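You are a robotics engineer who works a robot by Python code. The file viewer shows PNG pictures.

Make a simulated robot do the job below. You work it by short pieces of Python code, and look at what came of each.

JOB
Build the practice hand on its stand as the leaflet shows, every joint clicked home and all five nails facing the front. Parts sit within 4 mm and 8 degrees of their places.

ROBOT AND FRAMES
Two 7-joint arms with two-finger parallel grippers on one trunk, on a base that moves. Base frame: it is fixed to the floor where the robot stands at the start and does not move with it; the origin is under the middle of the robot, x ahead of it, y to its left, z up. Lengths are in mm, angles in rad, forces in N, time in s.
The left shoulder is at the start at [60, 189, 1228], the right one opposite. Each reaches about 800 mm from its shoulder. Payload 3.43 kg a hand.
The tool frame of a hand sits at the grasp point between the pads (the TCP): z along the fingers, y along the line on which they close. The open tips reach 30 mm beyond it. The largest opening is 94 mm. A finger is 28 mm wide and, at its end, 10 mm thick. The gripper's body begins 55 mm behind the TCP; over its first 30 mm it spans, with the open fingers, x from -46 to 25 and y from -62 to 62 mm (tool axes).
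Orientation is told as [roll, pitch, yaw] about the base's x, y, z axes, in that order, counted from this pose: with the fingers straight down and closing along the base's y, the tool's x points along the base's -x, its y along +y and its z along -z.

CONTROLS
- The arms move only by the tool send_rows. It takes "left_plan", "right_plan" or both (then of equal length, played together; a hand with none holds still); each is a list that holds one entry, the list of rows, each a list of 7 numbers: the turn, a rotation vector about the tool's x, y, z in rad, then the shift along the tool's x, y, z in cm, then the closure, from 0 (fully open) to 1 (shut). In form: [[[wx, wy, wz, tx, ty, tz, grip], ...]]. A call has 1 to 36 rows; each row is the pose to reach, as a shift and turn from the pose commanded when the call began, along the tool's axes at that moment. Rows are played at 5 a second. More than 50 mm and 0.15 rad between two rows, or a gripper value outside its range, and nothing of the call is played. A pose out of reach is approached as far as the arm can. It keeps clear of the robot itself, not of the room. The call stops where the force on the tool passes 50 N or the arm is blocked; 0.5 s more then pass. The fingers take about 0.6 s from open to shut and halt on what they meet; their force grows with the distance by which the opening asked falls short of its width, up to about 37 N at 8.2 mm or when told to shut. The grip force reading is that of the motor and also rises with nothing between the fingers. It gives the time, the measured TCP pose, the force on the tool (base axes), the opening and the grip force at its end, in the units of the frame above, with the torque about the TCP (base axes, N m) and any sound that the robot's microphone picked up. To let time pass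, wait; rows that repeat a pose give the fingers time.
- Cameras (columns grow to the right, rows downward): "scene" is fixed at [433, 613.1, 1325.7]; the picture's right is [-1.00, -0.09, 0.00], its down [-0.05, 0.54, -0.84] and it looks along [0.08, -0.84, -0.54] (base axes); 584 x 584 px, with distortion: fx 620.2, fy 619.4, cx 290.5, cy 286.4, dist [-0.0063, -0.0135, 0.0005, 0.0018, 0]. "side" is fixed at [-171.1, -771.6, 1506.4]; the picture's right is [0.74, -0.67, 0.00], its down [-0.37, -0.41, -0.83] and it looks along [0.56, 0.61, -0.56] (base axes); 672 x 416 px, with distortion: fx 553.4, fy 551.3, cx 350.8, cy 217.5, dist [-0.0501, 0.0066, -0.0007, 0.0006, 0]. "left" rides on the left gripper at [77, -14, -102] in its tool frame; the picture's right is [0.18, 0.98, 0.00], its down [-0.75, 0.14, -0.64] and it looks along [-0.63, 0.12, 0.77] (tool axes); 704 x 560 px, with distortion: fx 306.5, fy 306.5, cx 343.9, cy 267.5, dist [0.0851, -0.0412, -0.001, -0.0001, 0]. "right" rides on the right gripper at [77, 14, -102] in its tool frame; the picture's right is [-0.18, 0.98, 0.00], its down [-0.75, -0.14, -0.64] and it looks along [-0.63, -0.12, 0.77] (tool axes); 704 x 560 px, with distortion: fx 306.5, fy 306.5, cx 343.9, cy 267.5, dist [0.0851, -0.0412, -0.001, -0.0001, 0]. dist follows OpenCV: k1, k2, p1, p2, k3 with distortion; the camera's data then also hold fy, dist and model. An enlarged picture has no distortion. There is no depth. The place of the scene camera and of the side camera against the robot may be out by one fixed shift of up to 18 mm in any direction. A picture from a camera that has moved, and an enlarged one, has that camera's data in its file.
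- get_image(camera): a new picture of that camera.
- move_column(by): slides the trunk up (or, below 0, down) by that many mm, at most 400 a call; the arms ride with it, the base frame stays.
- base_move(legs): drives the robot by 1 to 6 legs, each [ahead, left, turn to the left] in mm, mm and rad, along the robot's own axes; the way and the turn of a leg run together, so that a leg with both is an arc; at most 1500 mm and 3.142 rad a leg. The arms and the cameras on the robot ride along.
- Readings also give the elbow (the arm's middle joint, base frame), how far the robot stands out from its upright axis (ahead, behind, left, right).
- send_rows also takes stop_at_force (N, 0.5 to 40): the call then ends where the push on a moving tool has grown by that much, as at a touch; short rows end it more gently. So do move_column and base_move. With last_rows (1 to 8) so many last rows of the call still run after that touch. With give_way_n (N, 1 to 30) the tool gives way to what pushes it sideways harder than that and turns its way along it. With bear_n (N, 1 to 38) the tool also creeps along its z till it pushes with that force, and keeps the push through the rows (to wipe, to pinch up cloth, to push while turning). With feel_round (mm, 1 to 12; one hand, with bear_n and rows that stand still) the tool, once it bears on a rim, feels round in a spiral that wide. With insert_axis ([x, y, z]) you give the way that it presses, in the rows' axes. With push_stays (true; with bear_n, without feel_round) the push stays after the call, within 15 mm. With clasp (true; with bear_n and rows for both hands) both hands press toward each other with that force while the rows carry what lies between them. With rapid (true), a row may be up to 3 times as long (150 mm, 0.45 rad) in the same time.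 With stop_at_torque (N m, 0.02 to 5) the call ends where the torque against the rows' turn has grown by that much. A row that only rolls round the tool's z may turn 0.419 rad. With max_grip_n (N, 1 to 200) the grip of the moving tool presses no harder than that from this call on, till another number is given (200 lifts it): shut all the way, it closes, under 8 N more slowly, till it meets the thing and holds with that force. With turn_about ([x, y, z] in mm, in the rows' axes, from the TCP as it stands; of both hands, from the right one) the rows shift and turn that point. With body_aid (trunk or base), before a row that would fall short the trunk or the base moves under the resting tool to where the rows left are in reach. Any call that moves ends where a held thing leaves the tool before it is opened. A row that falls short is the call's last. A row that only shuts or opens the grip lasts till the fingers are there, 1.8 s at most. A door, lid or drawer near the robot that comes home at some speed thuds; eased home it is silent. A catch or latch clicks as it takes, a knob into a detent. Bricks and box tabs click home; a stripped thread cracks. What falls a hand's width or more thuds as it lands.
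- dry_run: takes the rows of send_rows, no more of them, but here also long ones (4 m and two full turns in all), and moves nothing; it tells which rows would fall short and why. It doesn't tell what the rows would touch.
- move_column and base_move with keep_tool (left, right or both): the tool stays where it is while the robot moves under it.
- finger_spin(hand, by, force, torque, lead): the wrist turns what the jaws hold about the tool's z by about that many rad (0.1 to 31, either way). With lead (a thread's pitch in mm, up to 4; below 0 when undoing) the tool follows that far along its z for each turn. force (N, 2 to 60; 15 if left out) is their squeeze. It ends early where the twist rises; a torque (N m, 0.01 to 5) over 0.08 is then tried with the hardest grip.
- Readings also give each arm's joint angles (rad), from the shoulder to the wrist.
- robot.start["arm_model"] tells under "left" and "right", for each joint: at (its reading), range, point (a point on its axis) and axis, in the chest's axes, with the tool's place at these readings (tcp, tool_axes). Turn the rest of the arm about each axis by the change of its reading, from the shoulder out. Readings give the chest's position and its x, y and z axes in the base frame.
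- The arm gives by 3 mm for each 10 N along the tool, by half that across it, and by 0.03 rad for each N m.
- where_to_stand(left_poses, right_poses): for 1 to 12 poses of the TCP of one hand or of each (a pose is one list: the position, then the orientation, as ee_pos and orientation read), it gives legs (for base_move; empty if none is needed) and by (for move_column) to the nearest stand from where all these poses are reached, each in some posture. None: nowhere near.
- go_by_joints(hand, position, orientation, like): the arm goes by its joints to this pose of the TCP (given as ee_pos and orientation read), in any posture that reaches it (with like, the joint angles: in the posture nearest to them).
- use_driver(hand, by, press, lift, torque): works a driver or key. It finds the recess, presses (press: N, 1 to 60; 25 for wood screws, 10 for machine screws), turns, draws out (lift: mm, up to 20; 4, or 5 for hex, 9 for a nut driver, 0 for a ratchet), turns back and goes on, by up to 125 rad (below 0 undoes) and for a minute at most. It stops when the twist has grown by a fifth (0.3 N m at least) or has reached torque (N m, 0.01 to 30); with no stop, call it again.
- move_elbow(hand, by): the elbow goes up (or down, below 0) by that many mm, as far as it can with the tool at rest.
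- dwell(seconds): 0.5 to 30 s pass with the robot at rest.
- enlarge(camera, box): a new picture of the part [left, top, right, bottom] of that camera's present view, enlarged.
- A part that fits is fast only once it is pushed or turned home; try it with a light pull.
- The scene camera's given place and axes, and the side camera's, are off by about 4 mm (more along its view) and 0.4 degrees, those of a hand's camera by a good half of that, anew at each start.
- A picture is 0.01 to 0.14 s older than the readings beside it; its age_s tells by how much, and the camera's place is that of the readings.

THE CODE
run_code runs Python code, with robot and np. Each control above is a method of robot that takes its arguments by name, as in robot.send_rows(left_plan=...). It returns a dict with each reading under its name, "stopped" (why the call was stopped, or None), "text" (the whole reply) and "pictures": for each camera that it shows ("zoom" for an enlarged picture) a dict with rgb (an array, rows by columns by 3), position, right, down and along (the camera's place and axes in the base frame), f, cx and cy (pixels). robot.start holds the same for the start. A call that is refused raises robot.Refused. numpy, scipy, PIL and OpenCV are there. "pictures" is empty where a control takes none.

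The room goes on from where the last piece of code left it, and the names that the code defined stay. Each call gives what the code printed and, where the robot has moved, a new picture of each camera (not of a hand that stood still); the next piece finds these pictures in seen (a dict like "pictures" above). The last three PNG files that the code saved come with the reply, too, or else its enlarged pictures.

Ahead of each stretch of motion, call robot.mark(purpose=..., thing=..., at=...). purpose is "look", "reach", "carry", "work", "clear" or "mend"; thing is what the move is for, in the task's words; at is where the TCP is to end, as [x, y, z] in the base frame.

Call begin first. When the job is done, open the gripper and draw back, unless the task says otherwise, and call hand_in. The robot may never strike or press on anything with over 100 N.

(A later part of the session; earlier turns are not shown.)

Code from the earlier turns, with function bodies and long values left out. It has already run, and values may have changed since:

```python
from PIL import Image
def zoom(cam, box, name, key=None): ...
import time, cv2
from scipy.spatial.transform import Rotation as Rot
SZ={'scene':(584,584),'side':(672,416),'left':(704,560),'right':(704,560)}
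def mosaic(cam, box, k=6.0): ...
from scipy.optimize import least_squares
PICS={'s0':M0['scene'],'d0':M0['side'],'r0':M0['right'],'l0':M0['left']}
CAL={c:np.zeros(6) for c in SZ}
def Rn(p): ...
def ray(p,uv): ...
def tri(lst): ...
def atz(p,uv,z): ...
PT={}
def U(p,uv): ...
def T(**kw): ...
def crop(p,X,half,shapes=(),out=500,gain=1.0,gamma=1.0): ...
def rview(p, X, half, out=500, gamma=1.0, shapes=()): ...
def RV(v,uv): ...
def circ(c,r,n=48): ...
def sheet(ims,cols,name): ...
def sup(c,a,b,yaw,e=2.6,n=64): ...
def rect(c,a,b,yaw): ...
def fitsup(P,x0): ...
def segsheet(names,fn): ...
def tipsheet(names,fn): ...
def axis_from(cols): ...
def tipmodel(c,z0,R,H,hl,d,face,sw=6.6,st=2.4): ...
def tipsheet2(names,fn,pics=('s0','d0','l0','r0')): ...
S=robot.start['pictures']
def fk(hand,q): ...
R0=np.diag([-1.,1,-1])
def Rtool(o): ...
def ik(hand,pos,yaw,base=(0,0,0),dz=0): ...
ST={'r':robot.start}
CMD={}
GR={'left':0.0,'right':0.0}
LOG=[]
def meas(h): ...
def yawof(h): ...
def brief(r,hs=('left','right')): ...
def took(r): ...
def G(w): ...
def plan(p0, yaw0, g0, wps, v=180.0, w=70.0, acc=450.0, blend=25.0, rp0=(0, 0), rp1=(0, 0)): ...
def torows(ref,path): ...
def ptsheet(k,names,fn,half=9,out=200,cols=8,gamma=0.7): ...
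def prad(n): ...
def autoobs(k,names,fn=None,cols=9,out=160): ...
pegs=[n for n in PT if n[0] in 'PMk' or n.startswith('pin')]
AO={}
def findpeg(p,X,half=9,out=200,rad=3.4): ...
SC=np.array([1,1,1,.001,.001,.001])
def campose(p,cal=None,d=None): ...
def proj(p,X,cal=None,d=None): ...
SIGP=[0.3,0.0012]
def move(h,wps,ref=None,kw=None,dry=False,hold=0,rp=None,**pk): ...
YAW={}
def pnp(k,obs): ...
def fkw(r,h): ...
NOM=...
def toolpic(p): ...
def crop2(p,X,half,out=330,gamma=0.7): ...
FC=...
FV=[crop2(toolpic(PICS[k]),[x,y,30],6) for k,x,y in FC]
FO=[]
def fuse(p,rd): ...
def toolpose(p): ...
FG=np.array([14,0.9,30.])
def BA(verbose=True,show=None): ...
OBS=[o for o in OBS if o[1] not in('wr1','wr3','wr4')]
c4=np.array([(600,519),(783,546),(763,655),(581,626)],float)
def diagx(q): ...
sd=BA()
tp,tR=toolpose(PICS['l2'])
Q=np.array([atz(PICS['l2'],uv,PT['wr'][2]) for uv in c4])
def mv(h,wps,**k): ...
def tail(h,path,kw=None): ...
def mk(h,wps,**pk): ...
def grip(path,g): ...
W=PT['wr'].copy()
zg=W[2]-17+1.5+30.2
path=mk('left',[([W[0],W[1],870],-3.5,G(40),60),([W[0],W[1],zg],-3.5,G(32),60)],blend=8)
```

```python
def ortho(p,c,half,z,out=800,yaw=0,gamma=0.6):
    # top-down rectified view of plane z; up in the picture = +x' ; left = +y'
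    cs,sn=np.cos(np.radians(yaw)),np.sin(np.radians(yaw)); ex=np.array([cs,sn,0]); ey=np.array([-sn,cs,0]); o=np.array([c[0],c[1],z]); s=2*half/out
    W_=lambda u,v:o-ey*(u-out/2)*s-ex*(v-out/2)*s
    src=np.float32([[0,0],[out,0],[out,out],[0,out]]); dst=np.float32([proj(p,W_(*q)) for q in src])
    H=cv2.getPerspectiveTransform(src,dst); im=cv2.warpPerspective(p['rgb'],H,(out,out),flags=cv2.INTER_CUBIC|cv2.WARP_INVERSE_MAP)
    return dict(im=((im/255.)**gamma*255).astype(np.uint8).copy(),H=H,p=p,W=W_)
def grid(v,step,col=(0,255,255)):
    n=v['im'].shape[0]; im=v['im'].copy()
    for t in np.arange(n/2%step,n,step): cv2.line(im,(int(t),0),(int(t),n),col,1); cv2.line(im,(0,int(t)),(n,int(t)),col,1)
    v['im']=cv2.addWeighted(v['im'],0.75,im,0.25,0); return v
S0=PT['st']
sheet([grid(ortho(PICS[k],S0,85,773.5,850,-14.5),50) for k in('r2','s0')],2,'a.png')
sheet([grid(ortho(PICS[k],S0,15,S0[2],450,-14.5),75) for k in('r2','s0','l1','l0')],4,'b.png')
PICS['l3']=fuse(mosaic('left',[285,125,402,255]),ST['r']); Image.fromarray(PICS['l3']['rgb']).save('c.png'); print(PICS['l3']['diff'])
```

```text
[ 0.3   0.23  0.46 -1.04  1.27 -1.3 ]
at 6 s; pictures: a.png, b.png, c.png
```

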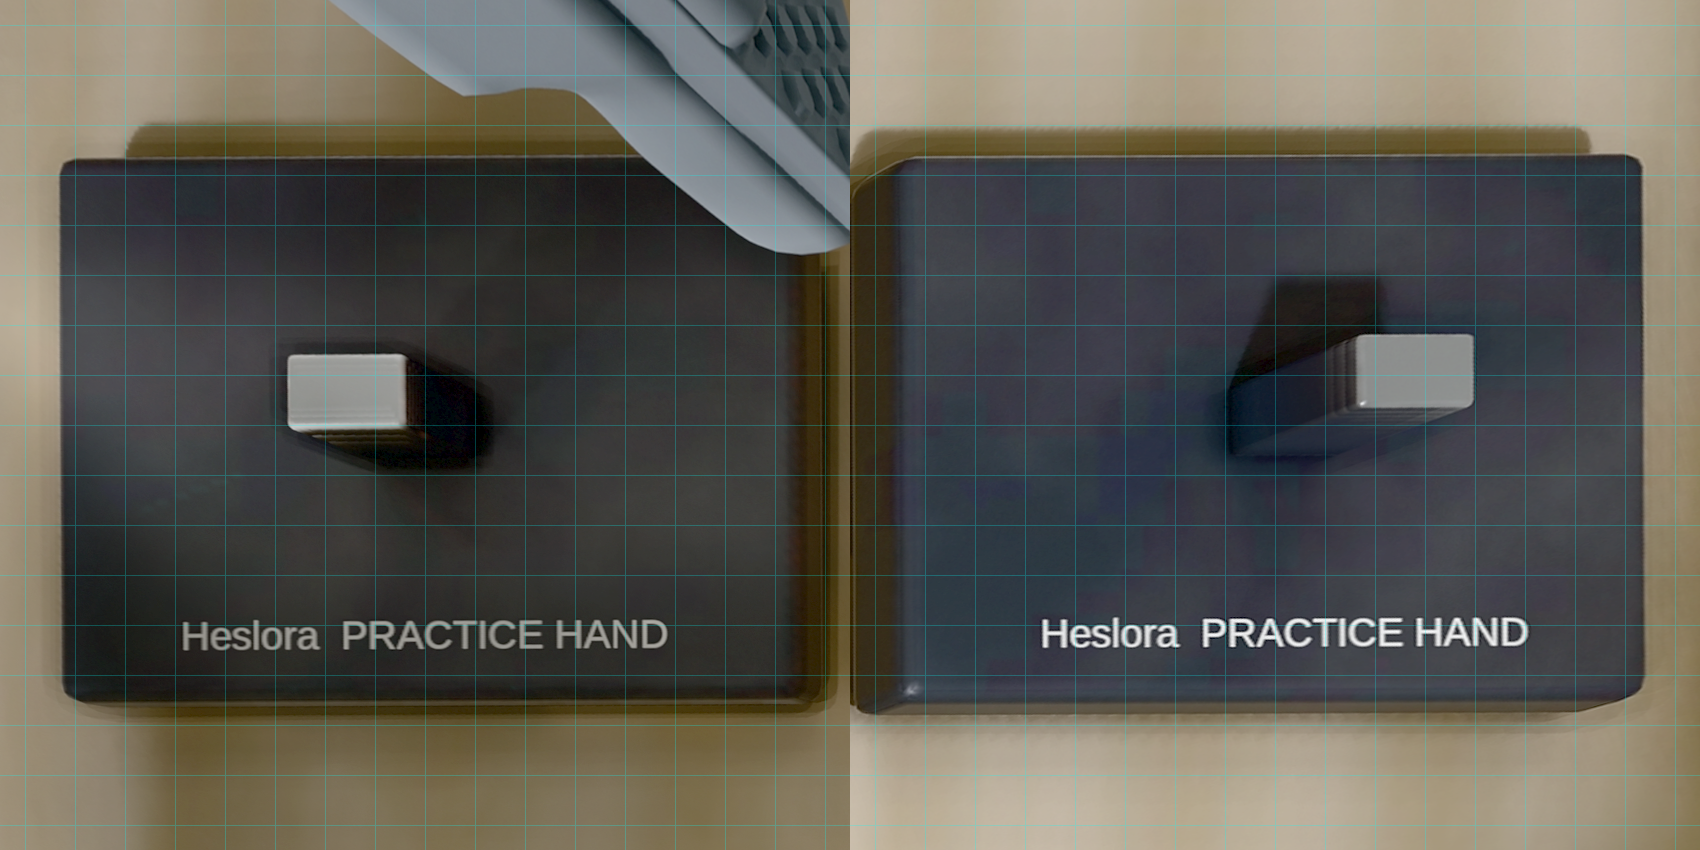

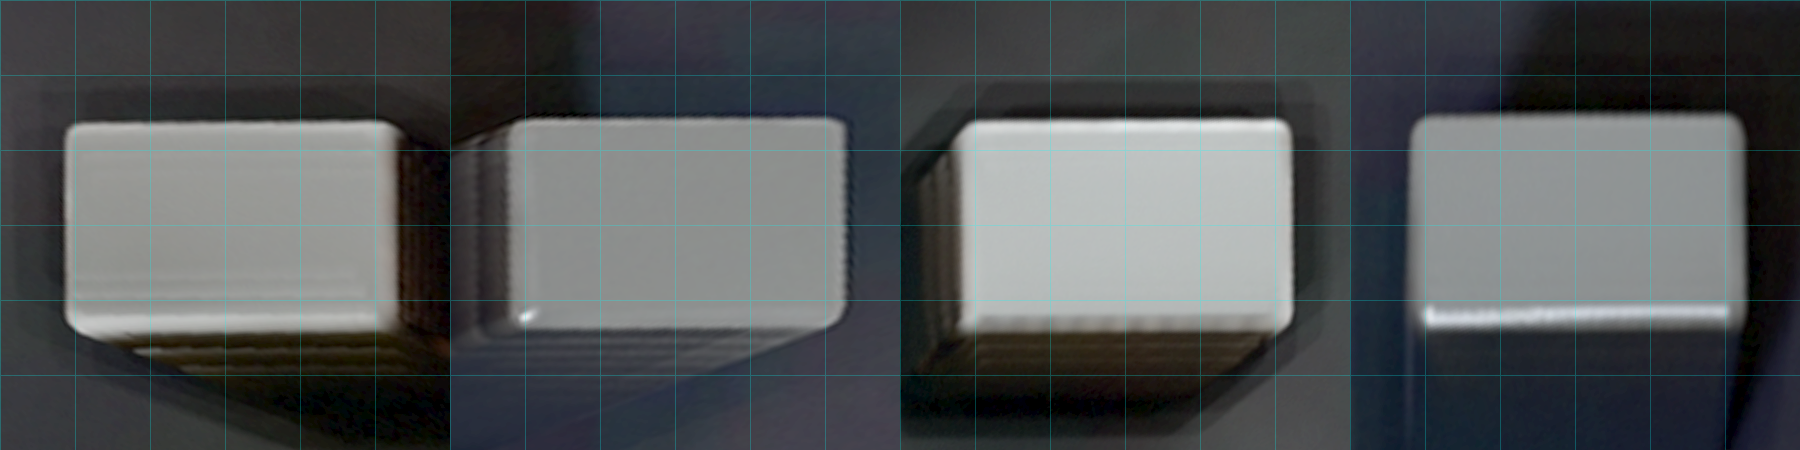

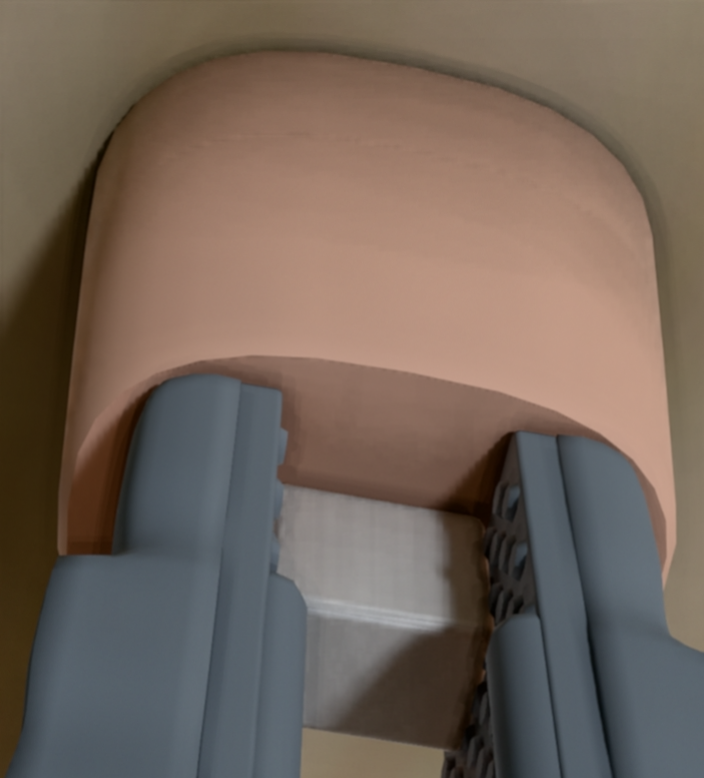

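```python
SY=-14.3; EX=np.array([np.cos(np.radians(SY)),np.sin(np.radians(SY)),0]); EY=np.array([-EX[1],EX[0],0]); EZ=np.array([0,0,1.])
robot.mark(purpose='carry',thing='wrist',at=[S0[0],S0[1],863])
path=mk('left',[([W[0],W[1],905],-3.5,1.0),([S0[0],S0[1],908],SY,1.0),([S0[0],S0[1],891.5],SY,1.0,80)],blend=[30,12],v=160)
r=tail('left',path)
def boxat(cam,X,k=6.0,ref=None):
    W_,H_=SZ[cam]; p=dict(ref or S[cam]); p['cam']=cam
    for q in('_R','d'): p.pop(q,None)
    uv=proj(p,X); x=(uv-[p['cx'],p['cy']])/p['f']; r2=x@x; d=p.get('dist',[0,0]); uv=x*(1+d[0]*r2+d[1]*r2*r2)*p['f']+[p['cx'],p['cy']]
    tw,th=W_/k,H_/k; l=np.clip(uv[0]-tw/2,0,W_-tw); t=np.clip(uv[1]-th/2,0,H_-th); return [int(l),int(t),int(l+tw),int(t+th)]
def now(cam):
    p=robot.get_image(camera=cam)['pictures'][cam]; p['cam']=cam; return p
def shot(cam,X,k=6.0,tool=False):
    if tool: ref=dict(S[cam]); ref.update(NOM[cam])
    else: ref=S[cam] if cam in('scene','side') else now(cam)
    p=robot.enlarge(camera=cam,box=boxat(cam,X,k,ref))['pictures']['zoom']; p['cam']=cam
    return fuse(p,ST['r']) if cam in NOM else p
Xc=S0+[0,0,18]
ps={c:shot(c,Xc) for c in('scene','side','right')}; ps['left']=shot('left',[0,0,70],k=4,tool=True)
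zb=891.5-88.7; wy=np.radians(SY)
sh=[sup([S0[0],S0[1],zb],30.6,22.75,wy,2.53),sup([S0[0],S0[1],zb+57],25.4,17.27,wy,2.57),rect(S0,11,7,wy)]
sheet([rview(ps[c],Xc,55,750,gamma=0.7,shapes=sh) for c in('scene','side','right','left')],2,'a.png')
```

```text
rows 11 target [514.47 -11.71 891.5 ] -14.3 err [0.33 0.01 1.8 ]
t 9.0 stopped: None
  left [514.8 -11.7 893.3] [ -0.11   0.11 -14.55] F [ 0.1  0.4 -0.9] T [-0.03 -0.03 -0.03] w 17.0 gf 37.4
  | left joints allow a turn about the tool's z of: [3.316, -2.618]
at 9 s; pictures: scene, left, side, a.png
```

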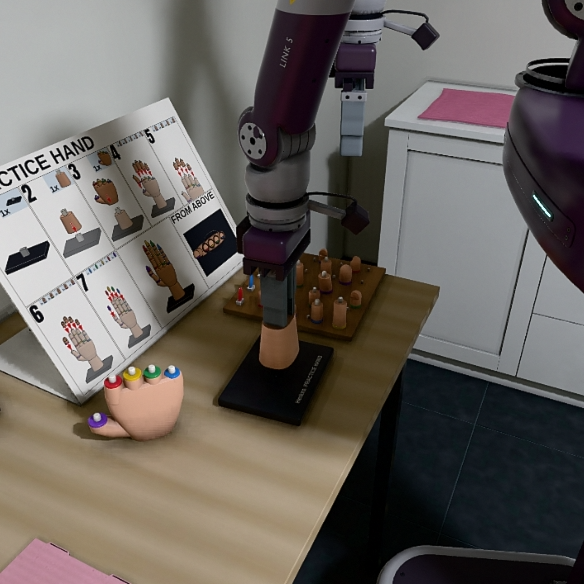

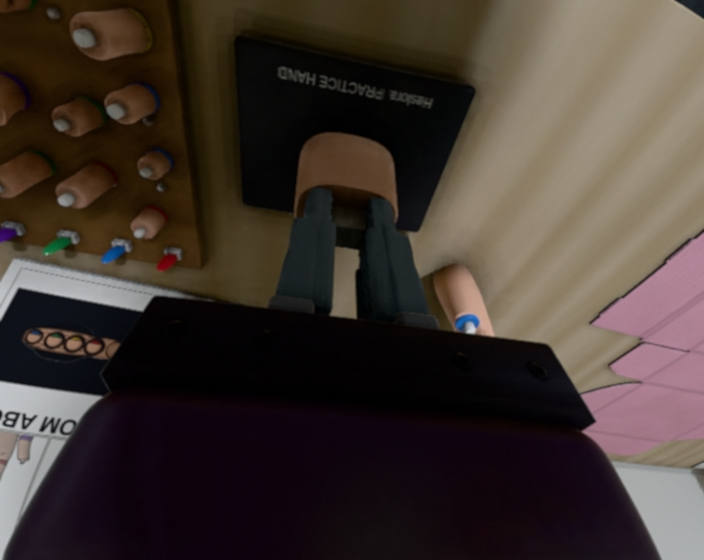

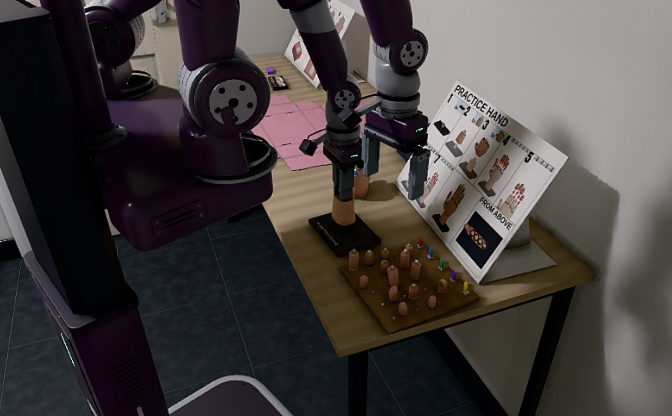

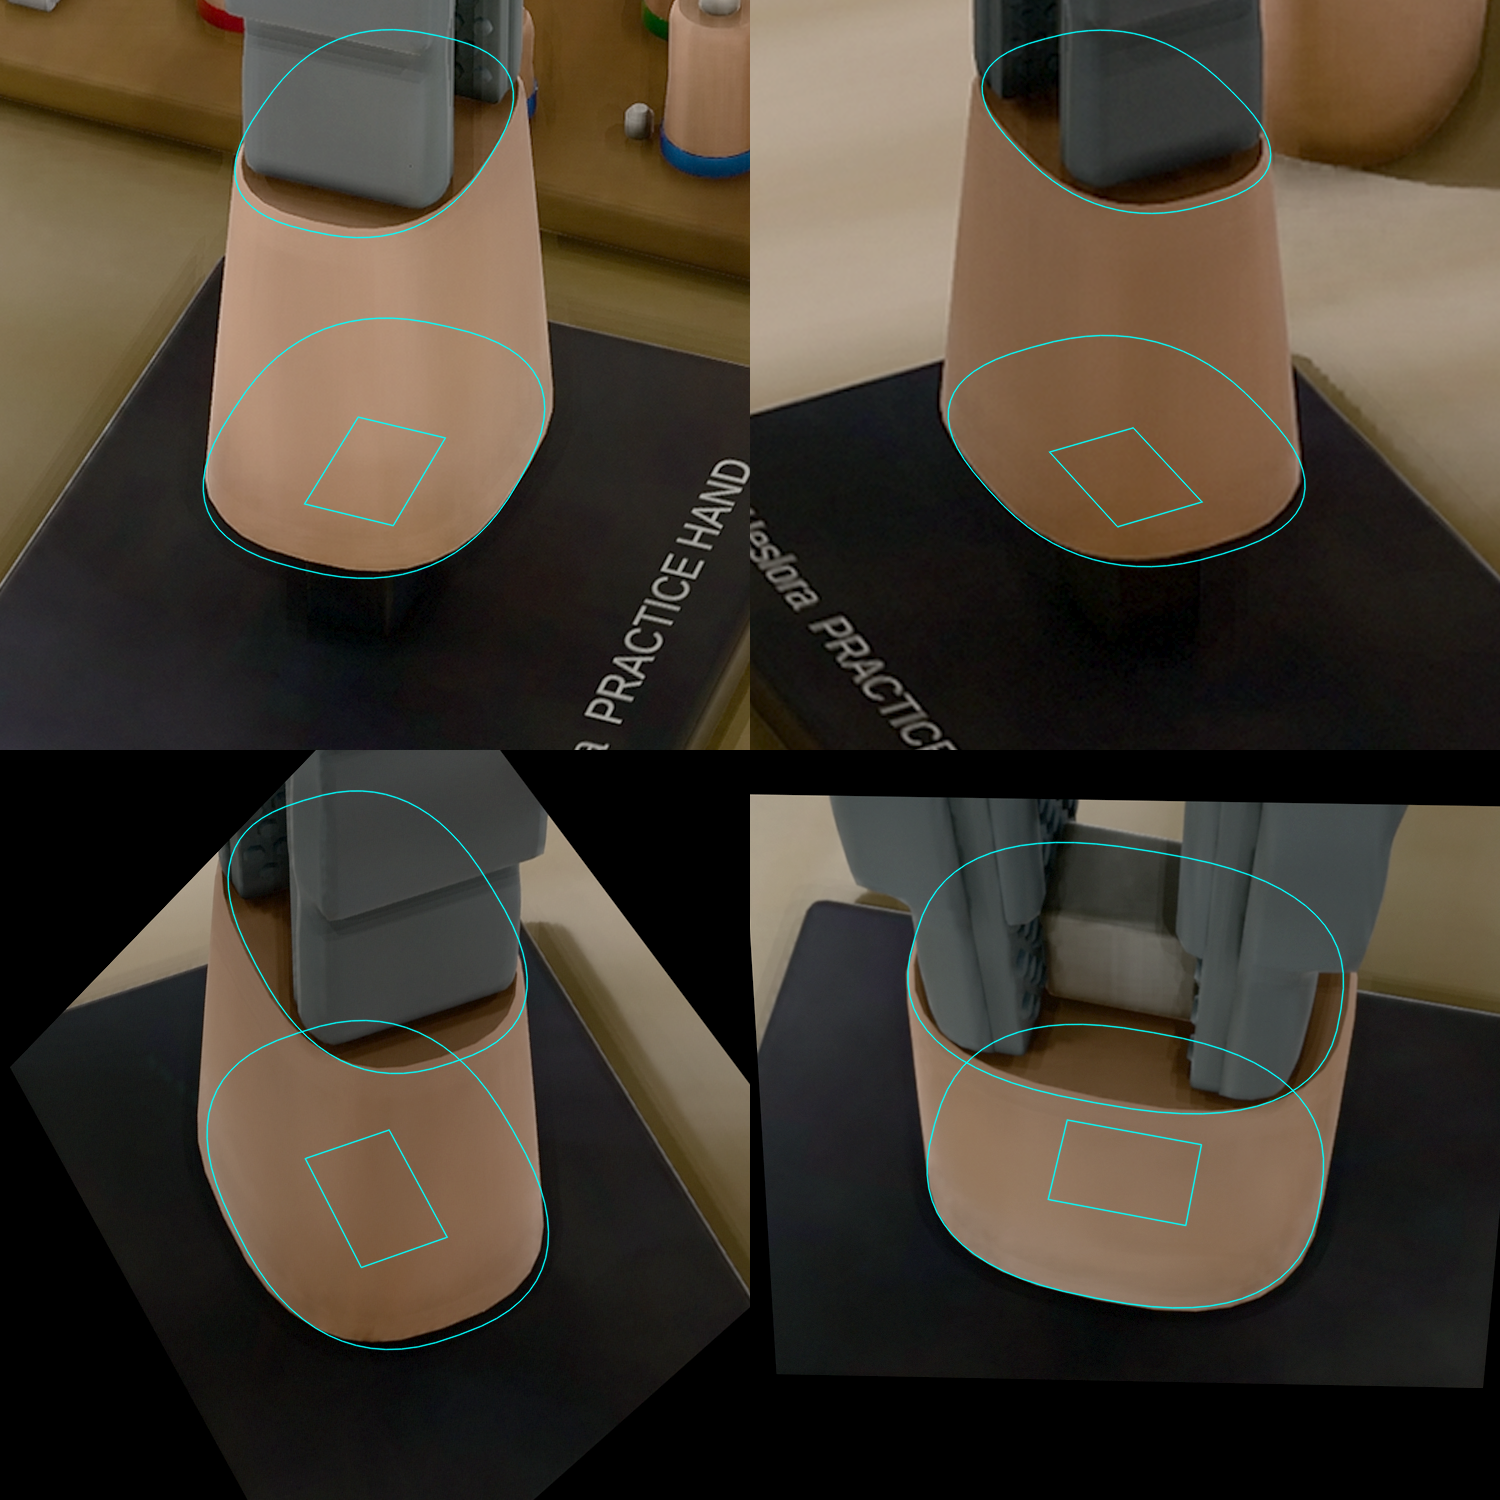

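```python
PICS['l4']=fuse(mosaic('left',[0,0,200,240]),ST['r'])
AO['l4'],_=autoobs('l4',[n for n in pegs if n[0] in 'PM' or n.startswith('pin')]); print(list(AO['l4']))
for n,q in AO['l4'].items(): OBS.append(('l4',n,q,2.5))
robot.mark(purpose='work',thing='wrist',at=[S0[0]+0.75,S0[1]-0.3,861])
c=CMD['left'][0]+[0.75,-0.3,0]
path=mk('left',[(c+[0,0,-2],SY,1.0,25),(c+[0,0,-38],SY,1.0,25)],blend=2)
r=tail('left',path,dict(stop_at_force=22))
print(r['text'])
```

```text
['Mb', 'Mg', 'Mr', 'Pb', 'Pr', 'Py', 'pinD', 'pinH']
rows 8 target [515.22 -12.01 853.5 ] -14.3 err [-0.92 -0.69 10.6 ]
t 11.3 stopped: stopped in row 8 (left hand): the force on the tool changed by as much as was asked; the commanded pose now lies on the row's line, as far along as the tool got
  left [514.3 -12.7 864.1] [ -0.11   0.23 -14.44] F [-0.7  2.1  0.2] T [ 0.03  0.06 -0.04] w 17.0 gf 36.9
  | left joints allow a turn about the tool's z of: [3.316, -2.618] | heard: snap | stopped in row 8 (left hand): the force on the tool changed by as much as was asked; the commanded pose now lies on the row's line, as far along as the tool got
time: 11.3
left_ee_pos: [514.3, -12.7, 864.1]
left_orientation: [-0.002, 0.004, -0.252]
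left_wrist_force: [-0.7, 2.1, 0.2]
left_torque: [0.03, 0.06, -0.04]
left_gripper_width: 17.0
left_finger_force: 36.9
left_joint angles: [-0.637, 0.944, 0.459, 1.401, 0.012, 0.339, 0.372]
left_elbow: [417.0, 62.4, 1310.5]
right_ee_pos: [435.0, -226.1, 1044.6]
right_orientation: [0.002, 0.003, 0.002]
right_wrist_force: [0.1, 1.3, -0.2]
right_torque: [0.01, 0.02, -0.01]
right_gripper_width: 94.0
right_finger_force: 0.1
right_joint angles: [0.314, -0.002, 0.696, 2.051, 0.0, 0.398, -0.314]
right_elbow: [304.5, -185.1, 1484.7]
left joints allow a turn about the tool's z of: [3.316, -2.618]
trunk travel left (down, up): [-800.0, 190.0]
robot x, y, heading: [120.3, 44.7, 0.001]
stands out: [447.0, 259.0, 280.0, 333.0]
chest position: [123.7, 44.8, 1227.9]
chest axes: [[1.0, 0.0014, -0.0008], [-0.0014, 1.0, 0.0006], [0.0008, -0.0006, 1.0]]
heard: snap
stopped in row 8 (left hand): the force on the tool changed by as much as was asked; the commanded pose now lies on the row's line, as far along as the tool got
at 11 s; pictures: scene, left, side, 181_zoom.png, 182_zoom.png, 183_zoom.png
```

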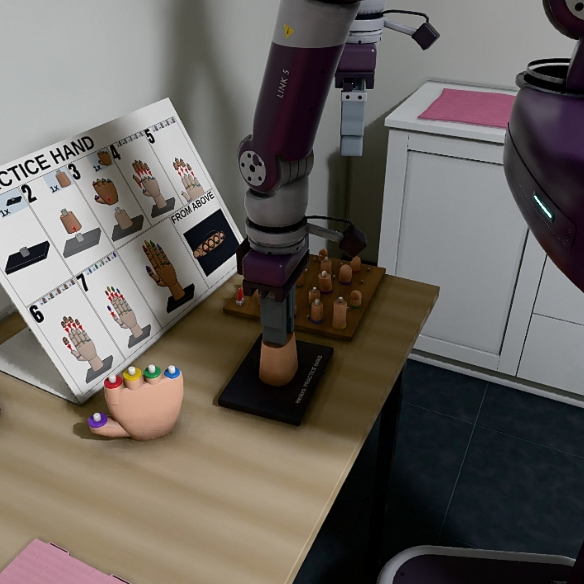

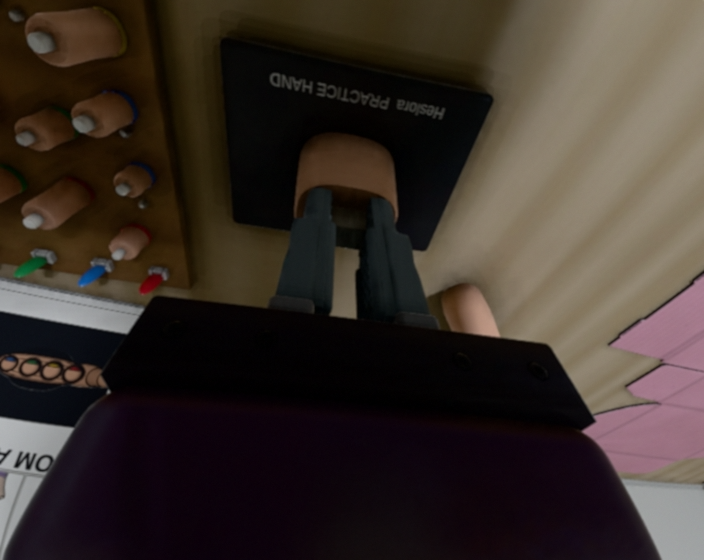

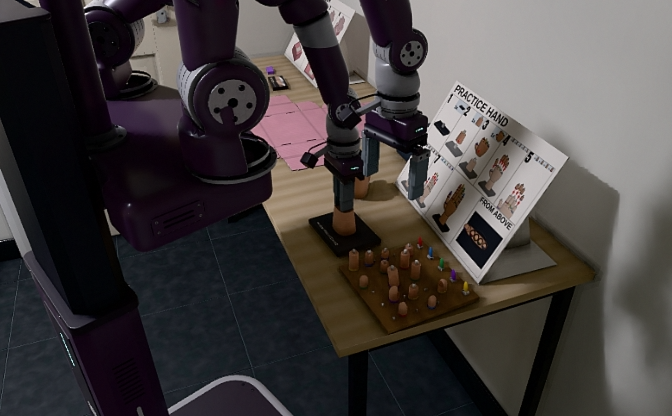

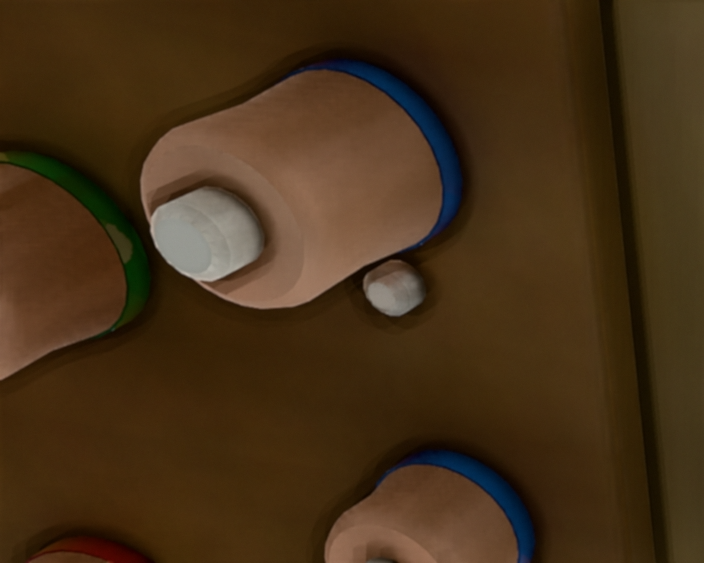

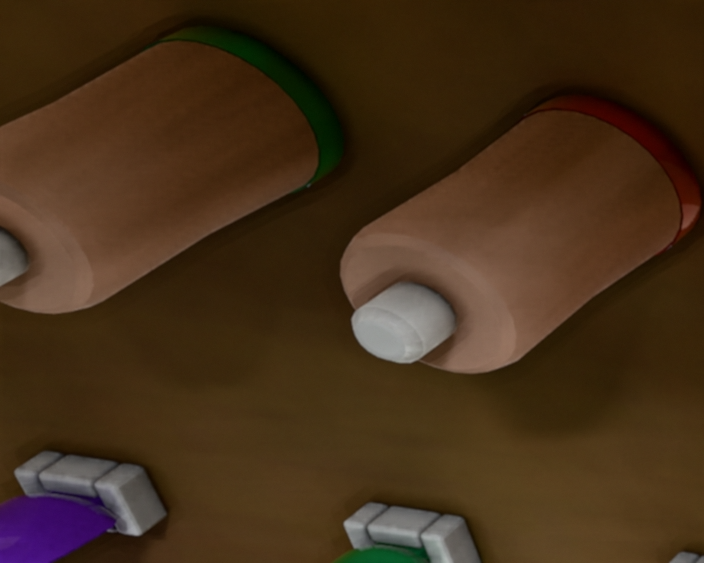

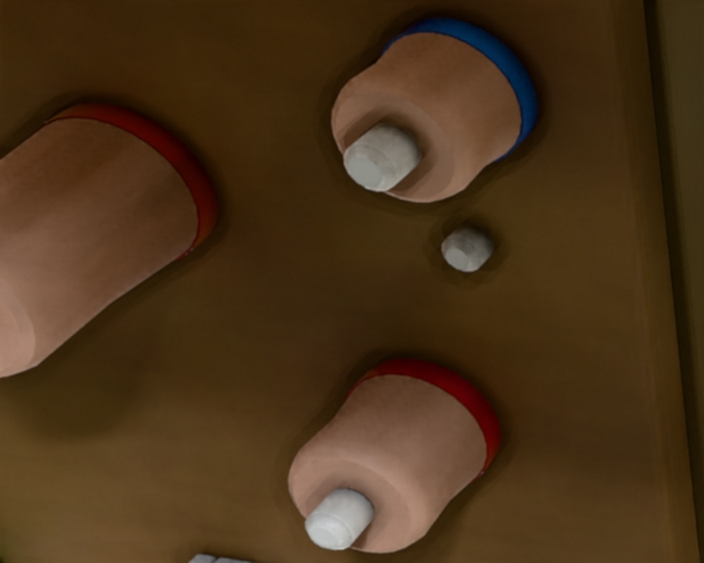

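```python
def quiet():
    Image.fromarray(np.zeros((8,8,3),np.uint8)).save('q.png')
def setz(h,z): CMD[h]=(np.r_[CMD[h][0][:2],z],CMD[h][1])
def pull(h,d=1.5):
    p=CMD[h][0]+[0,0,d]; o=[0,0,YAW[h]]
    return tail(h,[(p,o,GR[h])]*3)
setz('left',863.2)
robot.mark(purpose='work',thing='wrist',at=list(CMD['left'][0]+[0,0,1.5]))
r=pull('left')
```

```text
rows 3 target [515.22 -12.01 864.7 ] -14.3 err [-0.92 -0.69 -0.6 ]
t 11.9 stopped: None
  left [514.3 -12.7 864.1] [ -0.11   0.17 -14.44] F [ 0.8  2.1 -2.2] T [ 0.06  0.04 -0.02] w 17.0 gf 37.1
  | left joints allow a turn about the tool's z of: [3.316, -2.618]
at 12 s; pictures: scene, side
```

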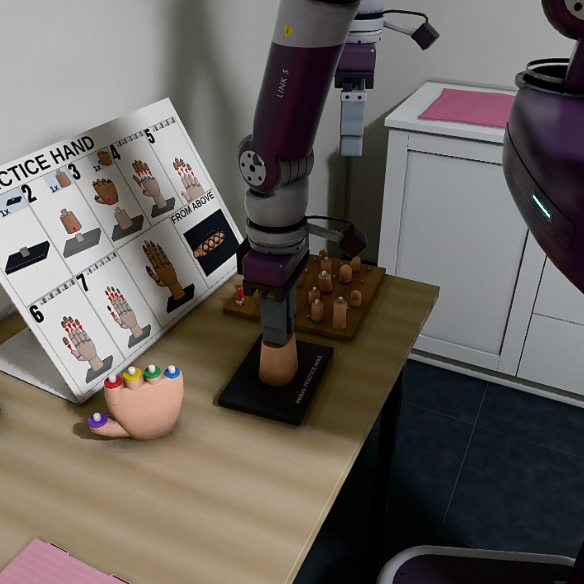

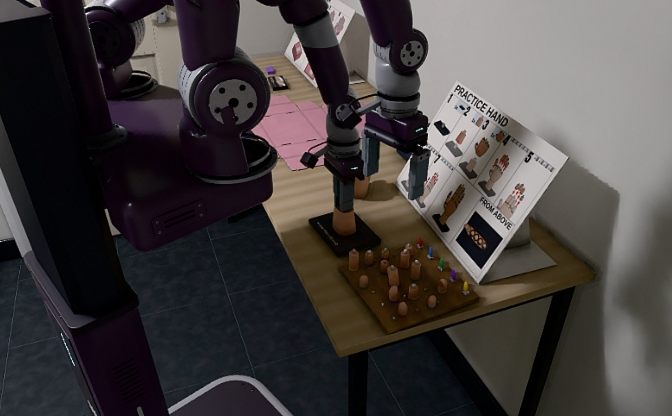

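```python
sd=BA(show=['l4'])
kk=np.array([PT[k] for k in('kb','kg','ky','kr')]); pc=kk[:,:2].mean(0); dv=kk[3,:2]-kk[0,:2]; PYAW=np.degrees(np.arctan2(dv[1],dv[0])); print(kk,pc,PYAW,PT['st'],PT['wr'])
c=CMD['left'][0].copy()
robot.mark(purpose='clear',thing='wrist',at=[c[0],c[1],915])
p1=[(c,[0,0,SY],G(34))]
GR['left']=G(34)
path=mk('left',[([c[0],c[1],922],SY,G(44)),([pc[0],pc[1],925],PYAW,G(58)),([pc[0],pc[1],842],PYAW,G(54),110)],blend=[25,28],v=190)
n=4
r=tail('left',p1+path[:2]) if False else None
robot.mark(purpose='reach',thing='palm',at=[pc[0],pc[1],842])
print(robot.dry_run(left_plan=[torows(CMD['left'],p1+path)])['text'])
r=tail('left',grip(p1+path,1.0)); quiet()
```

```text
scene [-8.61 13.19 13.4   0.9  -0.7  -0.85] sd [1.74 2.01 1.88 2.13 1.9  2.43]
side [ 7.32  9.13 14.51 -2.91  3.77 -2.63] sd [2.56 2.91 2.8  2.43 2.17 2.5 ]
left [-1.06 -0.25 -3.53 -1.96 -3.05  1.71] sd [0.32 0.54 1.03 2.07 2.01 1.41]
right [-0.14  2.64  1.61 -0.13  0.06  0.07] sd [0.31 0.53 0.83 2.05 1.77 1.26]
shift [  8.91  -0.84 -15.71] finger [13.76  1.09 30.24] pts moved [-0.04 -0.16  0.35] finger res 0.21
l4 8 rms 0.63 worst pinD [-1.04  1.04] [-0.06  0.6  -0.47  0.61  0.16  0.25]
[[628.4   75.65 843.06]
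 [647.8   85.79 851.21]
 [667.53  95.81 854.72]
 [686.99 105.96 851.25]] [657.68  90.8 ] 27.35260683532092 [514.43 -11.93 798.08] [561.04 154.7  834.61]
every row is in reach
rows 16 target [657.68  90.8  842.  ] 27.35 err [ 1.02 -1.8   0.2 ]
t 16.0 stopped: None
  left [658.7  89.  842.2] [ 0.23  0.17 27.27] F [-0.6  0.1  0.8] T [-0.07  0.01 -0.01] w 27.5 gf 37.2
  | left joints allow a turn about the tool's z of: [3.665, -2.094]
at 16 s; pictures: scene, left, side, q.png
```

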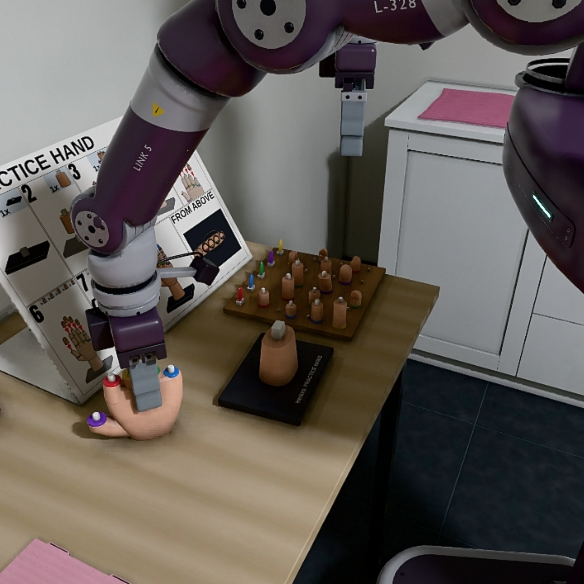

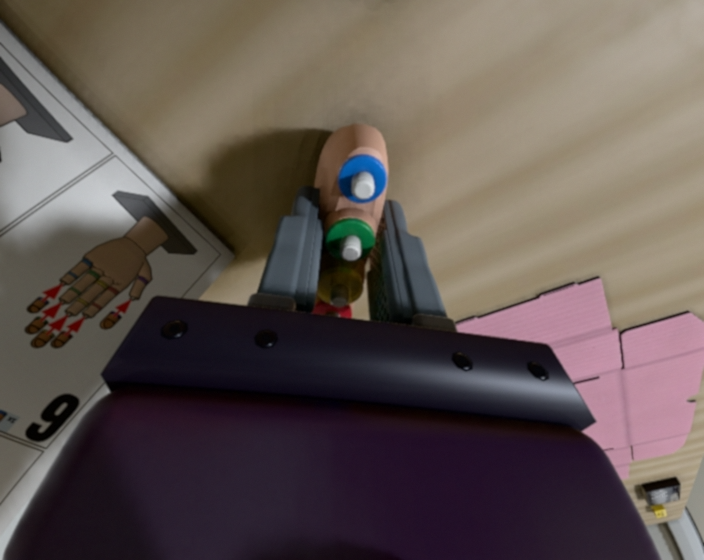

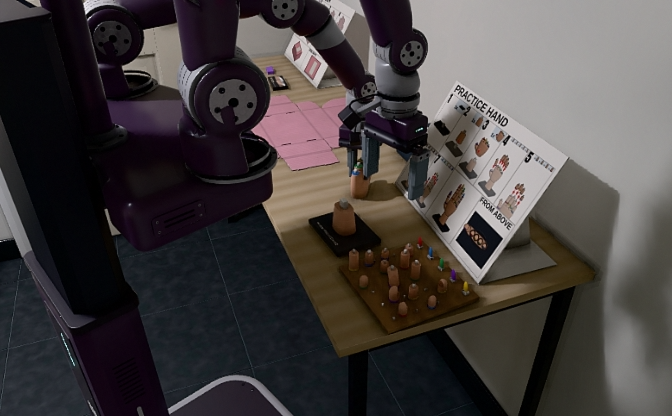

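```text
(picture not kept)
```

```python
S0=PT['st'].copy(); WP=np.r_[S0[:2],848.8]
ps={c:shot(c,WP) for c in('scene','side','right')}
sheet([grid(ortho(ps[c],WP,15,WP[2],450,SY,0.8),75) for c in ps]+[rview(ps['scene'],WP-[0,0,40],60,450,gamma=0.7)],4,'a.png')
PICS['l5']=fuse(mosaic('left',[295,115,412,320]),ST['r'])
def kpts(pics,guess,fn):
    ims=[];out={}
    for n,X in guess.items():
        l=[]
        for p in pics:
            q,v=findpeg(p,X,out=160,rad=prad(n)); ok=q is not None and abs(v['w']-2*prad(n))<0.9 and v['h']<2*prad(n)+4.2 and v['h']>2*prad(n)-0.5
            cv2.putText(v['im'],p['cam']+' '+n+('' if ok else ' X'),(3,14),0,0.45,(255,255,0) if ok else (255,0,0),1); ims.append(v)
            if ok: l.append((p,q))
        out[n]=l
    if fn: sheet(ims,min(10,len(ims)),fn)
    return out
K={n:PT[n].copy() for n in('kb','kg','ky','kr')}
s5=shot('scene',[*pc,840],5)
o=kpts([PICS['l5'],s5],K,'b.png')
tp,tR=toolpose(PICS['l5']); print('tool',tp,np.degrees(Rot.from_matrix(tR@R0.T).as_euler('xyz')))
for n,l in o.items():
    for p,q in l:
        X=atz(p,q,K[n][2]); print(n,p['cam'],X-K[n],(X-tp)@tR)
```

```text
tool [658.15  89.56 842.41] [ 0.21  0.13 27.35]
kb left [ 1.17 -1.14  0.  ] [32.3  -0.24 -0.58]
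kb scene [ 1.17 -1.29  0.  ] [32.37 -0.37 -0.58]
kg left [ 1.19 -1.13  0.  ] [10.4  -0.11 -8.77]
at 16 s; pictures: a.png, b.png
```

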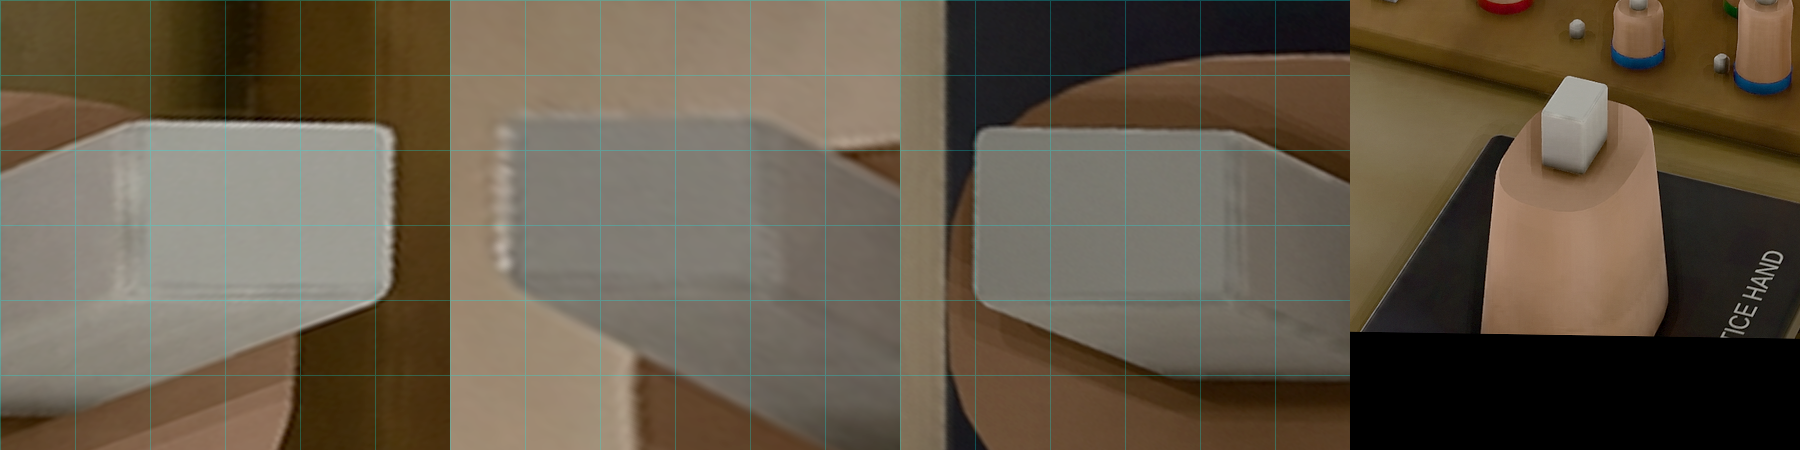

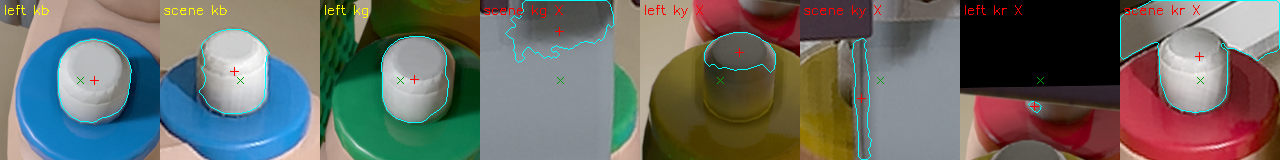

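```python
CMD['left']=(np.array([658.1,89.7,842.4]),Rtool(np.radians([0.12,0.1,27.35])))
WP=np.r_[S0[:2],850.6]+0.15*EX
tgt=WP-0.65*EY; c=CMD['left'][0]
robot.mark(purpose='carry',thing='palm',at=[tgt[0],tgt[1],915.4])
path=mk('left',[([c[0],c[1],935],PYAW,1.0),([tgt[0],tgt[1],955],75.2,1.0),([tgt[0],tgt[1],938],75.2,1.0,80)],blend=[45,10],v=160,w=55)
print(robot.dry_run(left_plan=[torows(CMD['left'],path)])['text'])
r=tail('left',path)
Xc=WP+[0,0,20]
ps={c:shot(c,Xc+[0,0,25],4) for c in('scene','side','right')}; ps['left']=shot('left',[10,0,30],k=3,tool=True)
zb=938-81.8; wy=np.radians(-14.8)
kz={'kb':(-33,843.06),'kg':(-11,851.21),'ky':(11,854.72),'kr':(33,851.25)}
ey=np.array([-np.sin(wy),np.cos(wy),0])
K={n:np.r_[(WP+ey*y)[:2],z+938-842.4] for n,(y,z) in kz.items()}
sh=[sup([WP[0],WP[1],zb],25.4,17.27,wy,2.57),sup([WP[0],WP[1],833.6],25.4,17.27,wy,2.57),rect(WP,9,6,wy)]+[[X] for X in K.values()]
sheet([rview(ps[c],Xc+[0,0,25],75,750,gamma=0.7,shapes=sh) for c in('scene','side','right','left')],2,'a.png')
o=kpts([ps[c] for c in('scene','side','right','left')],K,'b.png')
for n,l in o.items():
    if len(l)>1: print(n,[p['cam'] for p,q in l],tri(l)-K[n])
```

```text
every row is in reach
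rows 13 target [514.41 -12.6  938.  ] 75.2 err [ 1.19 -0.5   0.  ]
t 19.2 stopped: None
  left [515.6 -13.1 938. ] [ 0.23  0.11 74.89] F [-0.8  0.1 -1.3] T [0.01 0.02 0.03] w 27.5 gf 36.4
  | left joints allow a turn about the tool's z of: [4.887, -1.047]
kb ['scene', 'side', 'right', 'left'] [-1.17  0.85 -1.19]
kg ['right', 'left'] [ 0.56  0.7  -0.99]
at 19 s; pictures: scene, left, side, a.png, b.png
```

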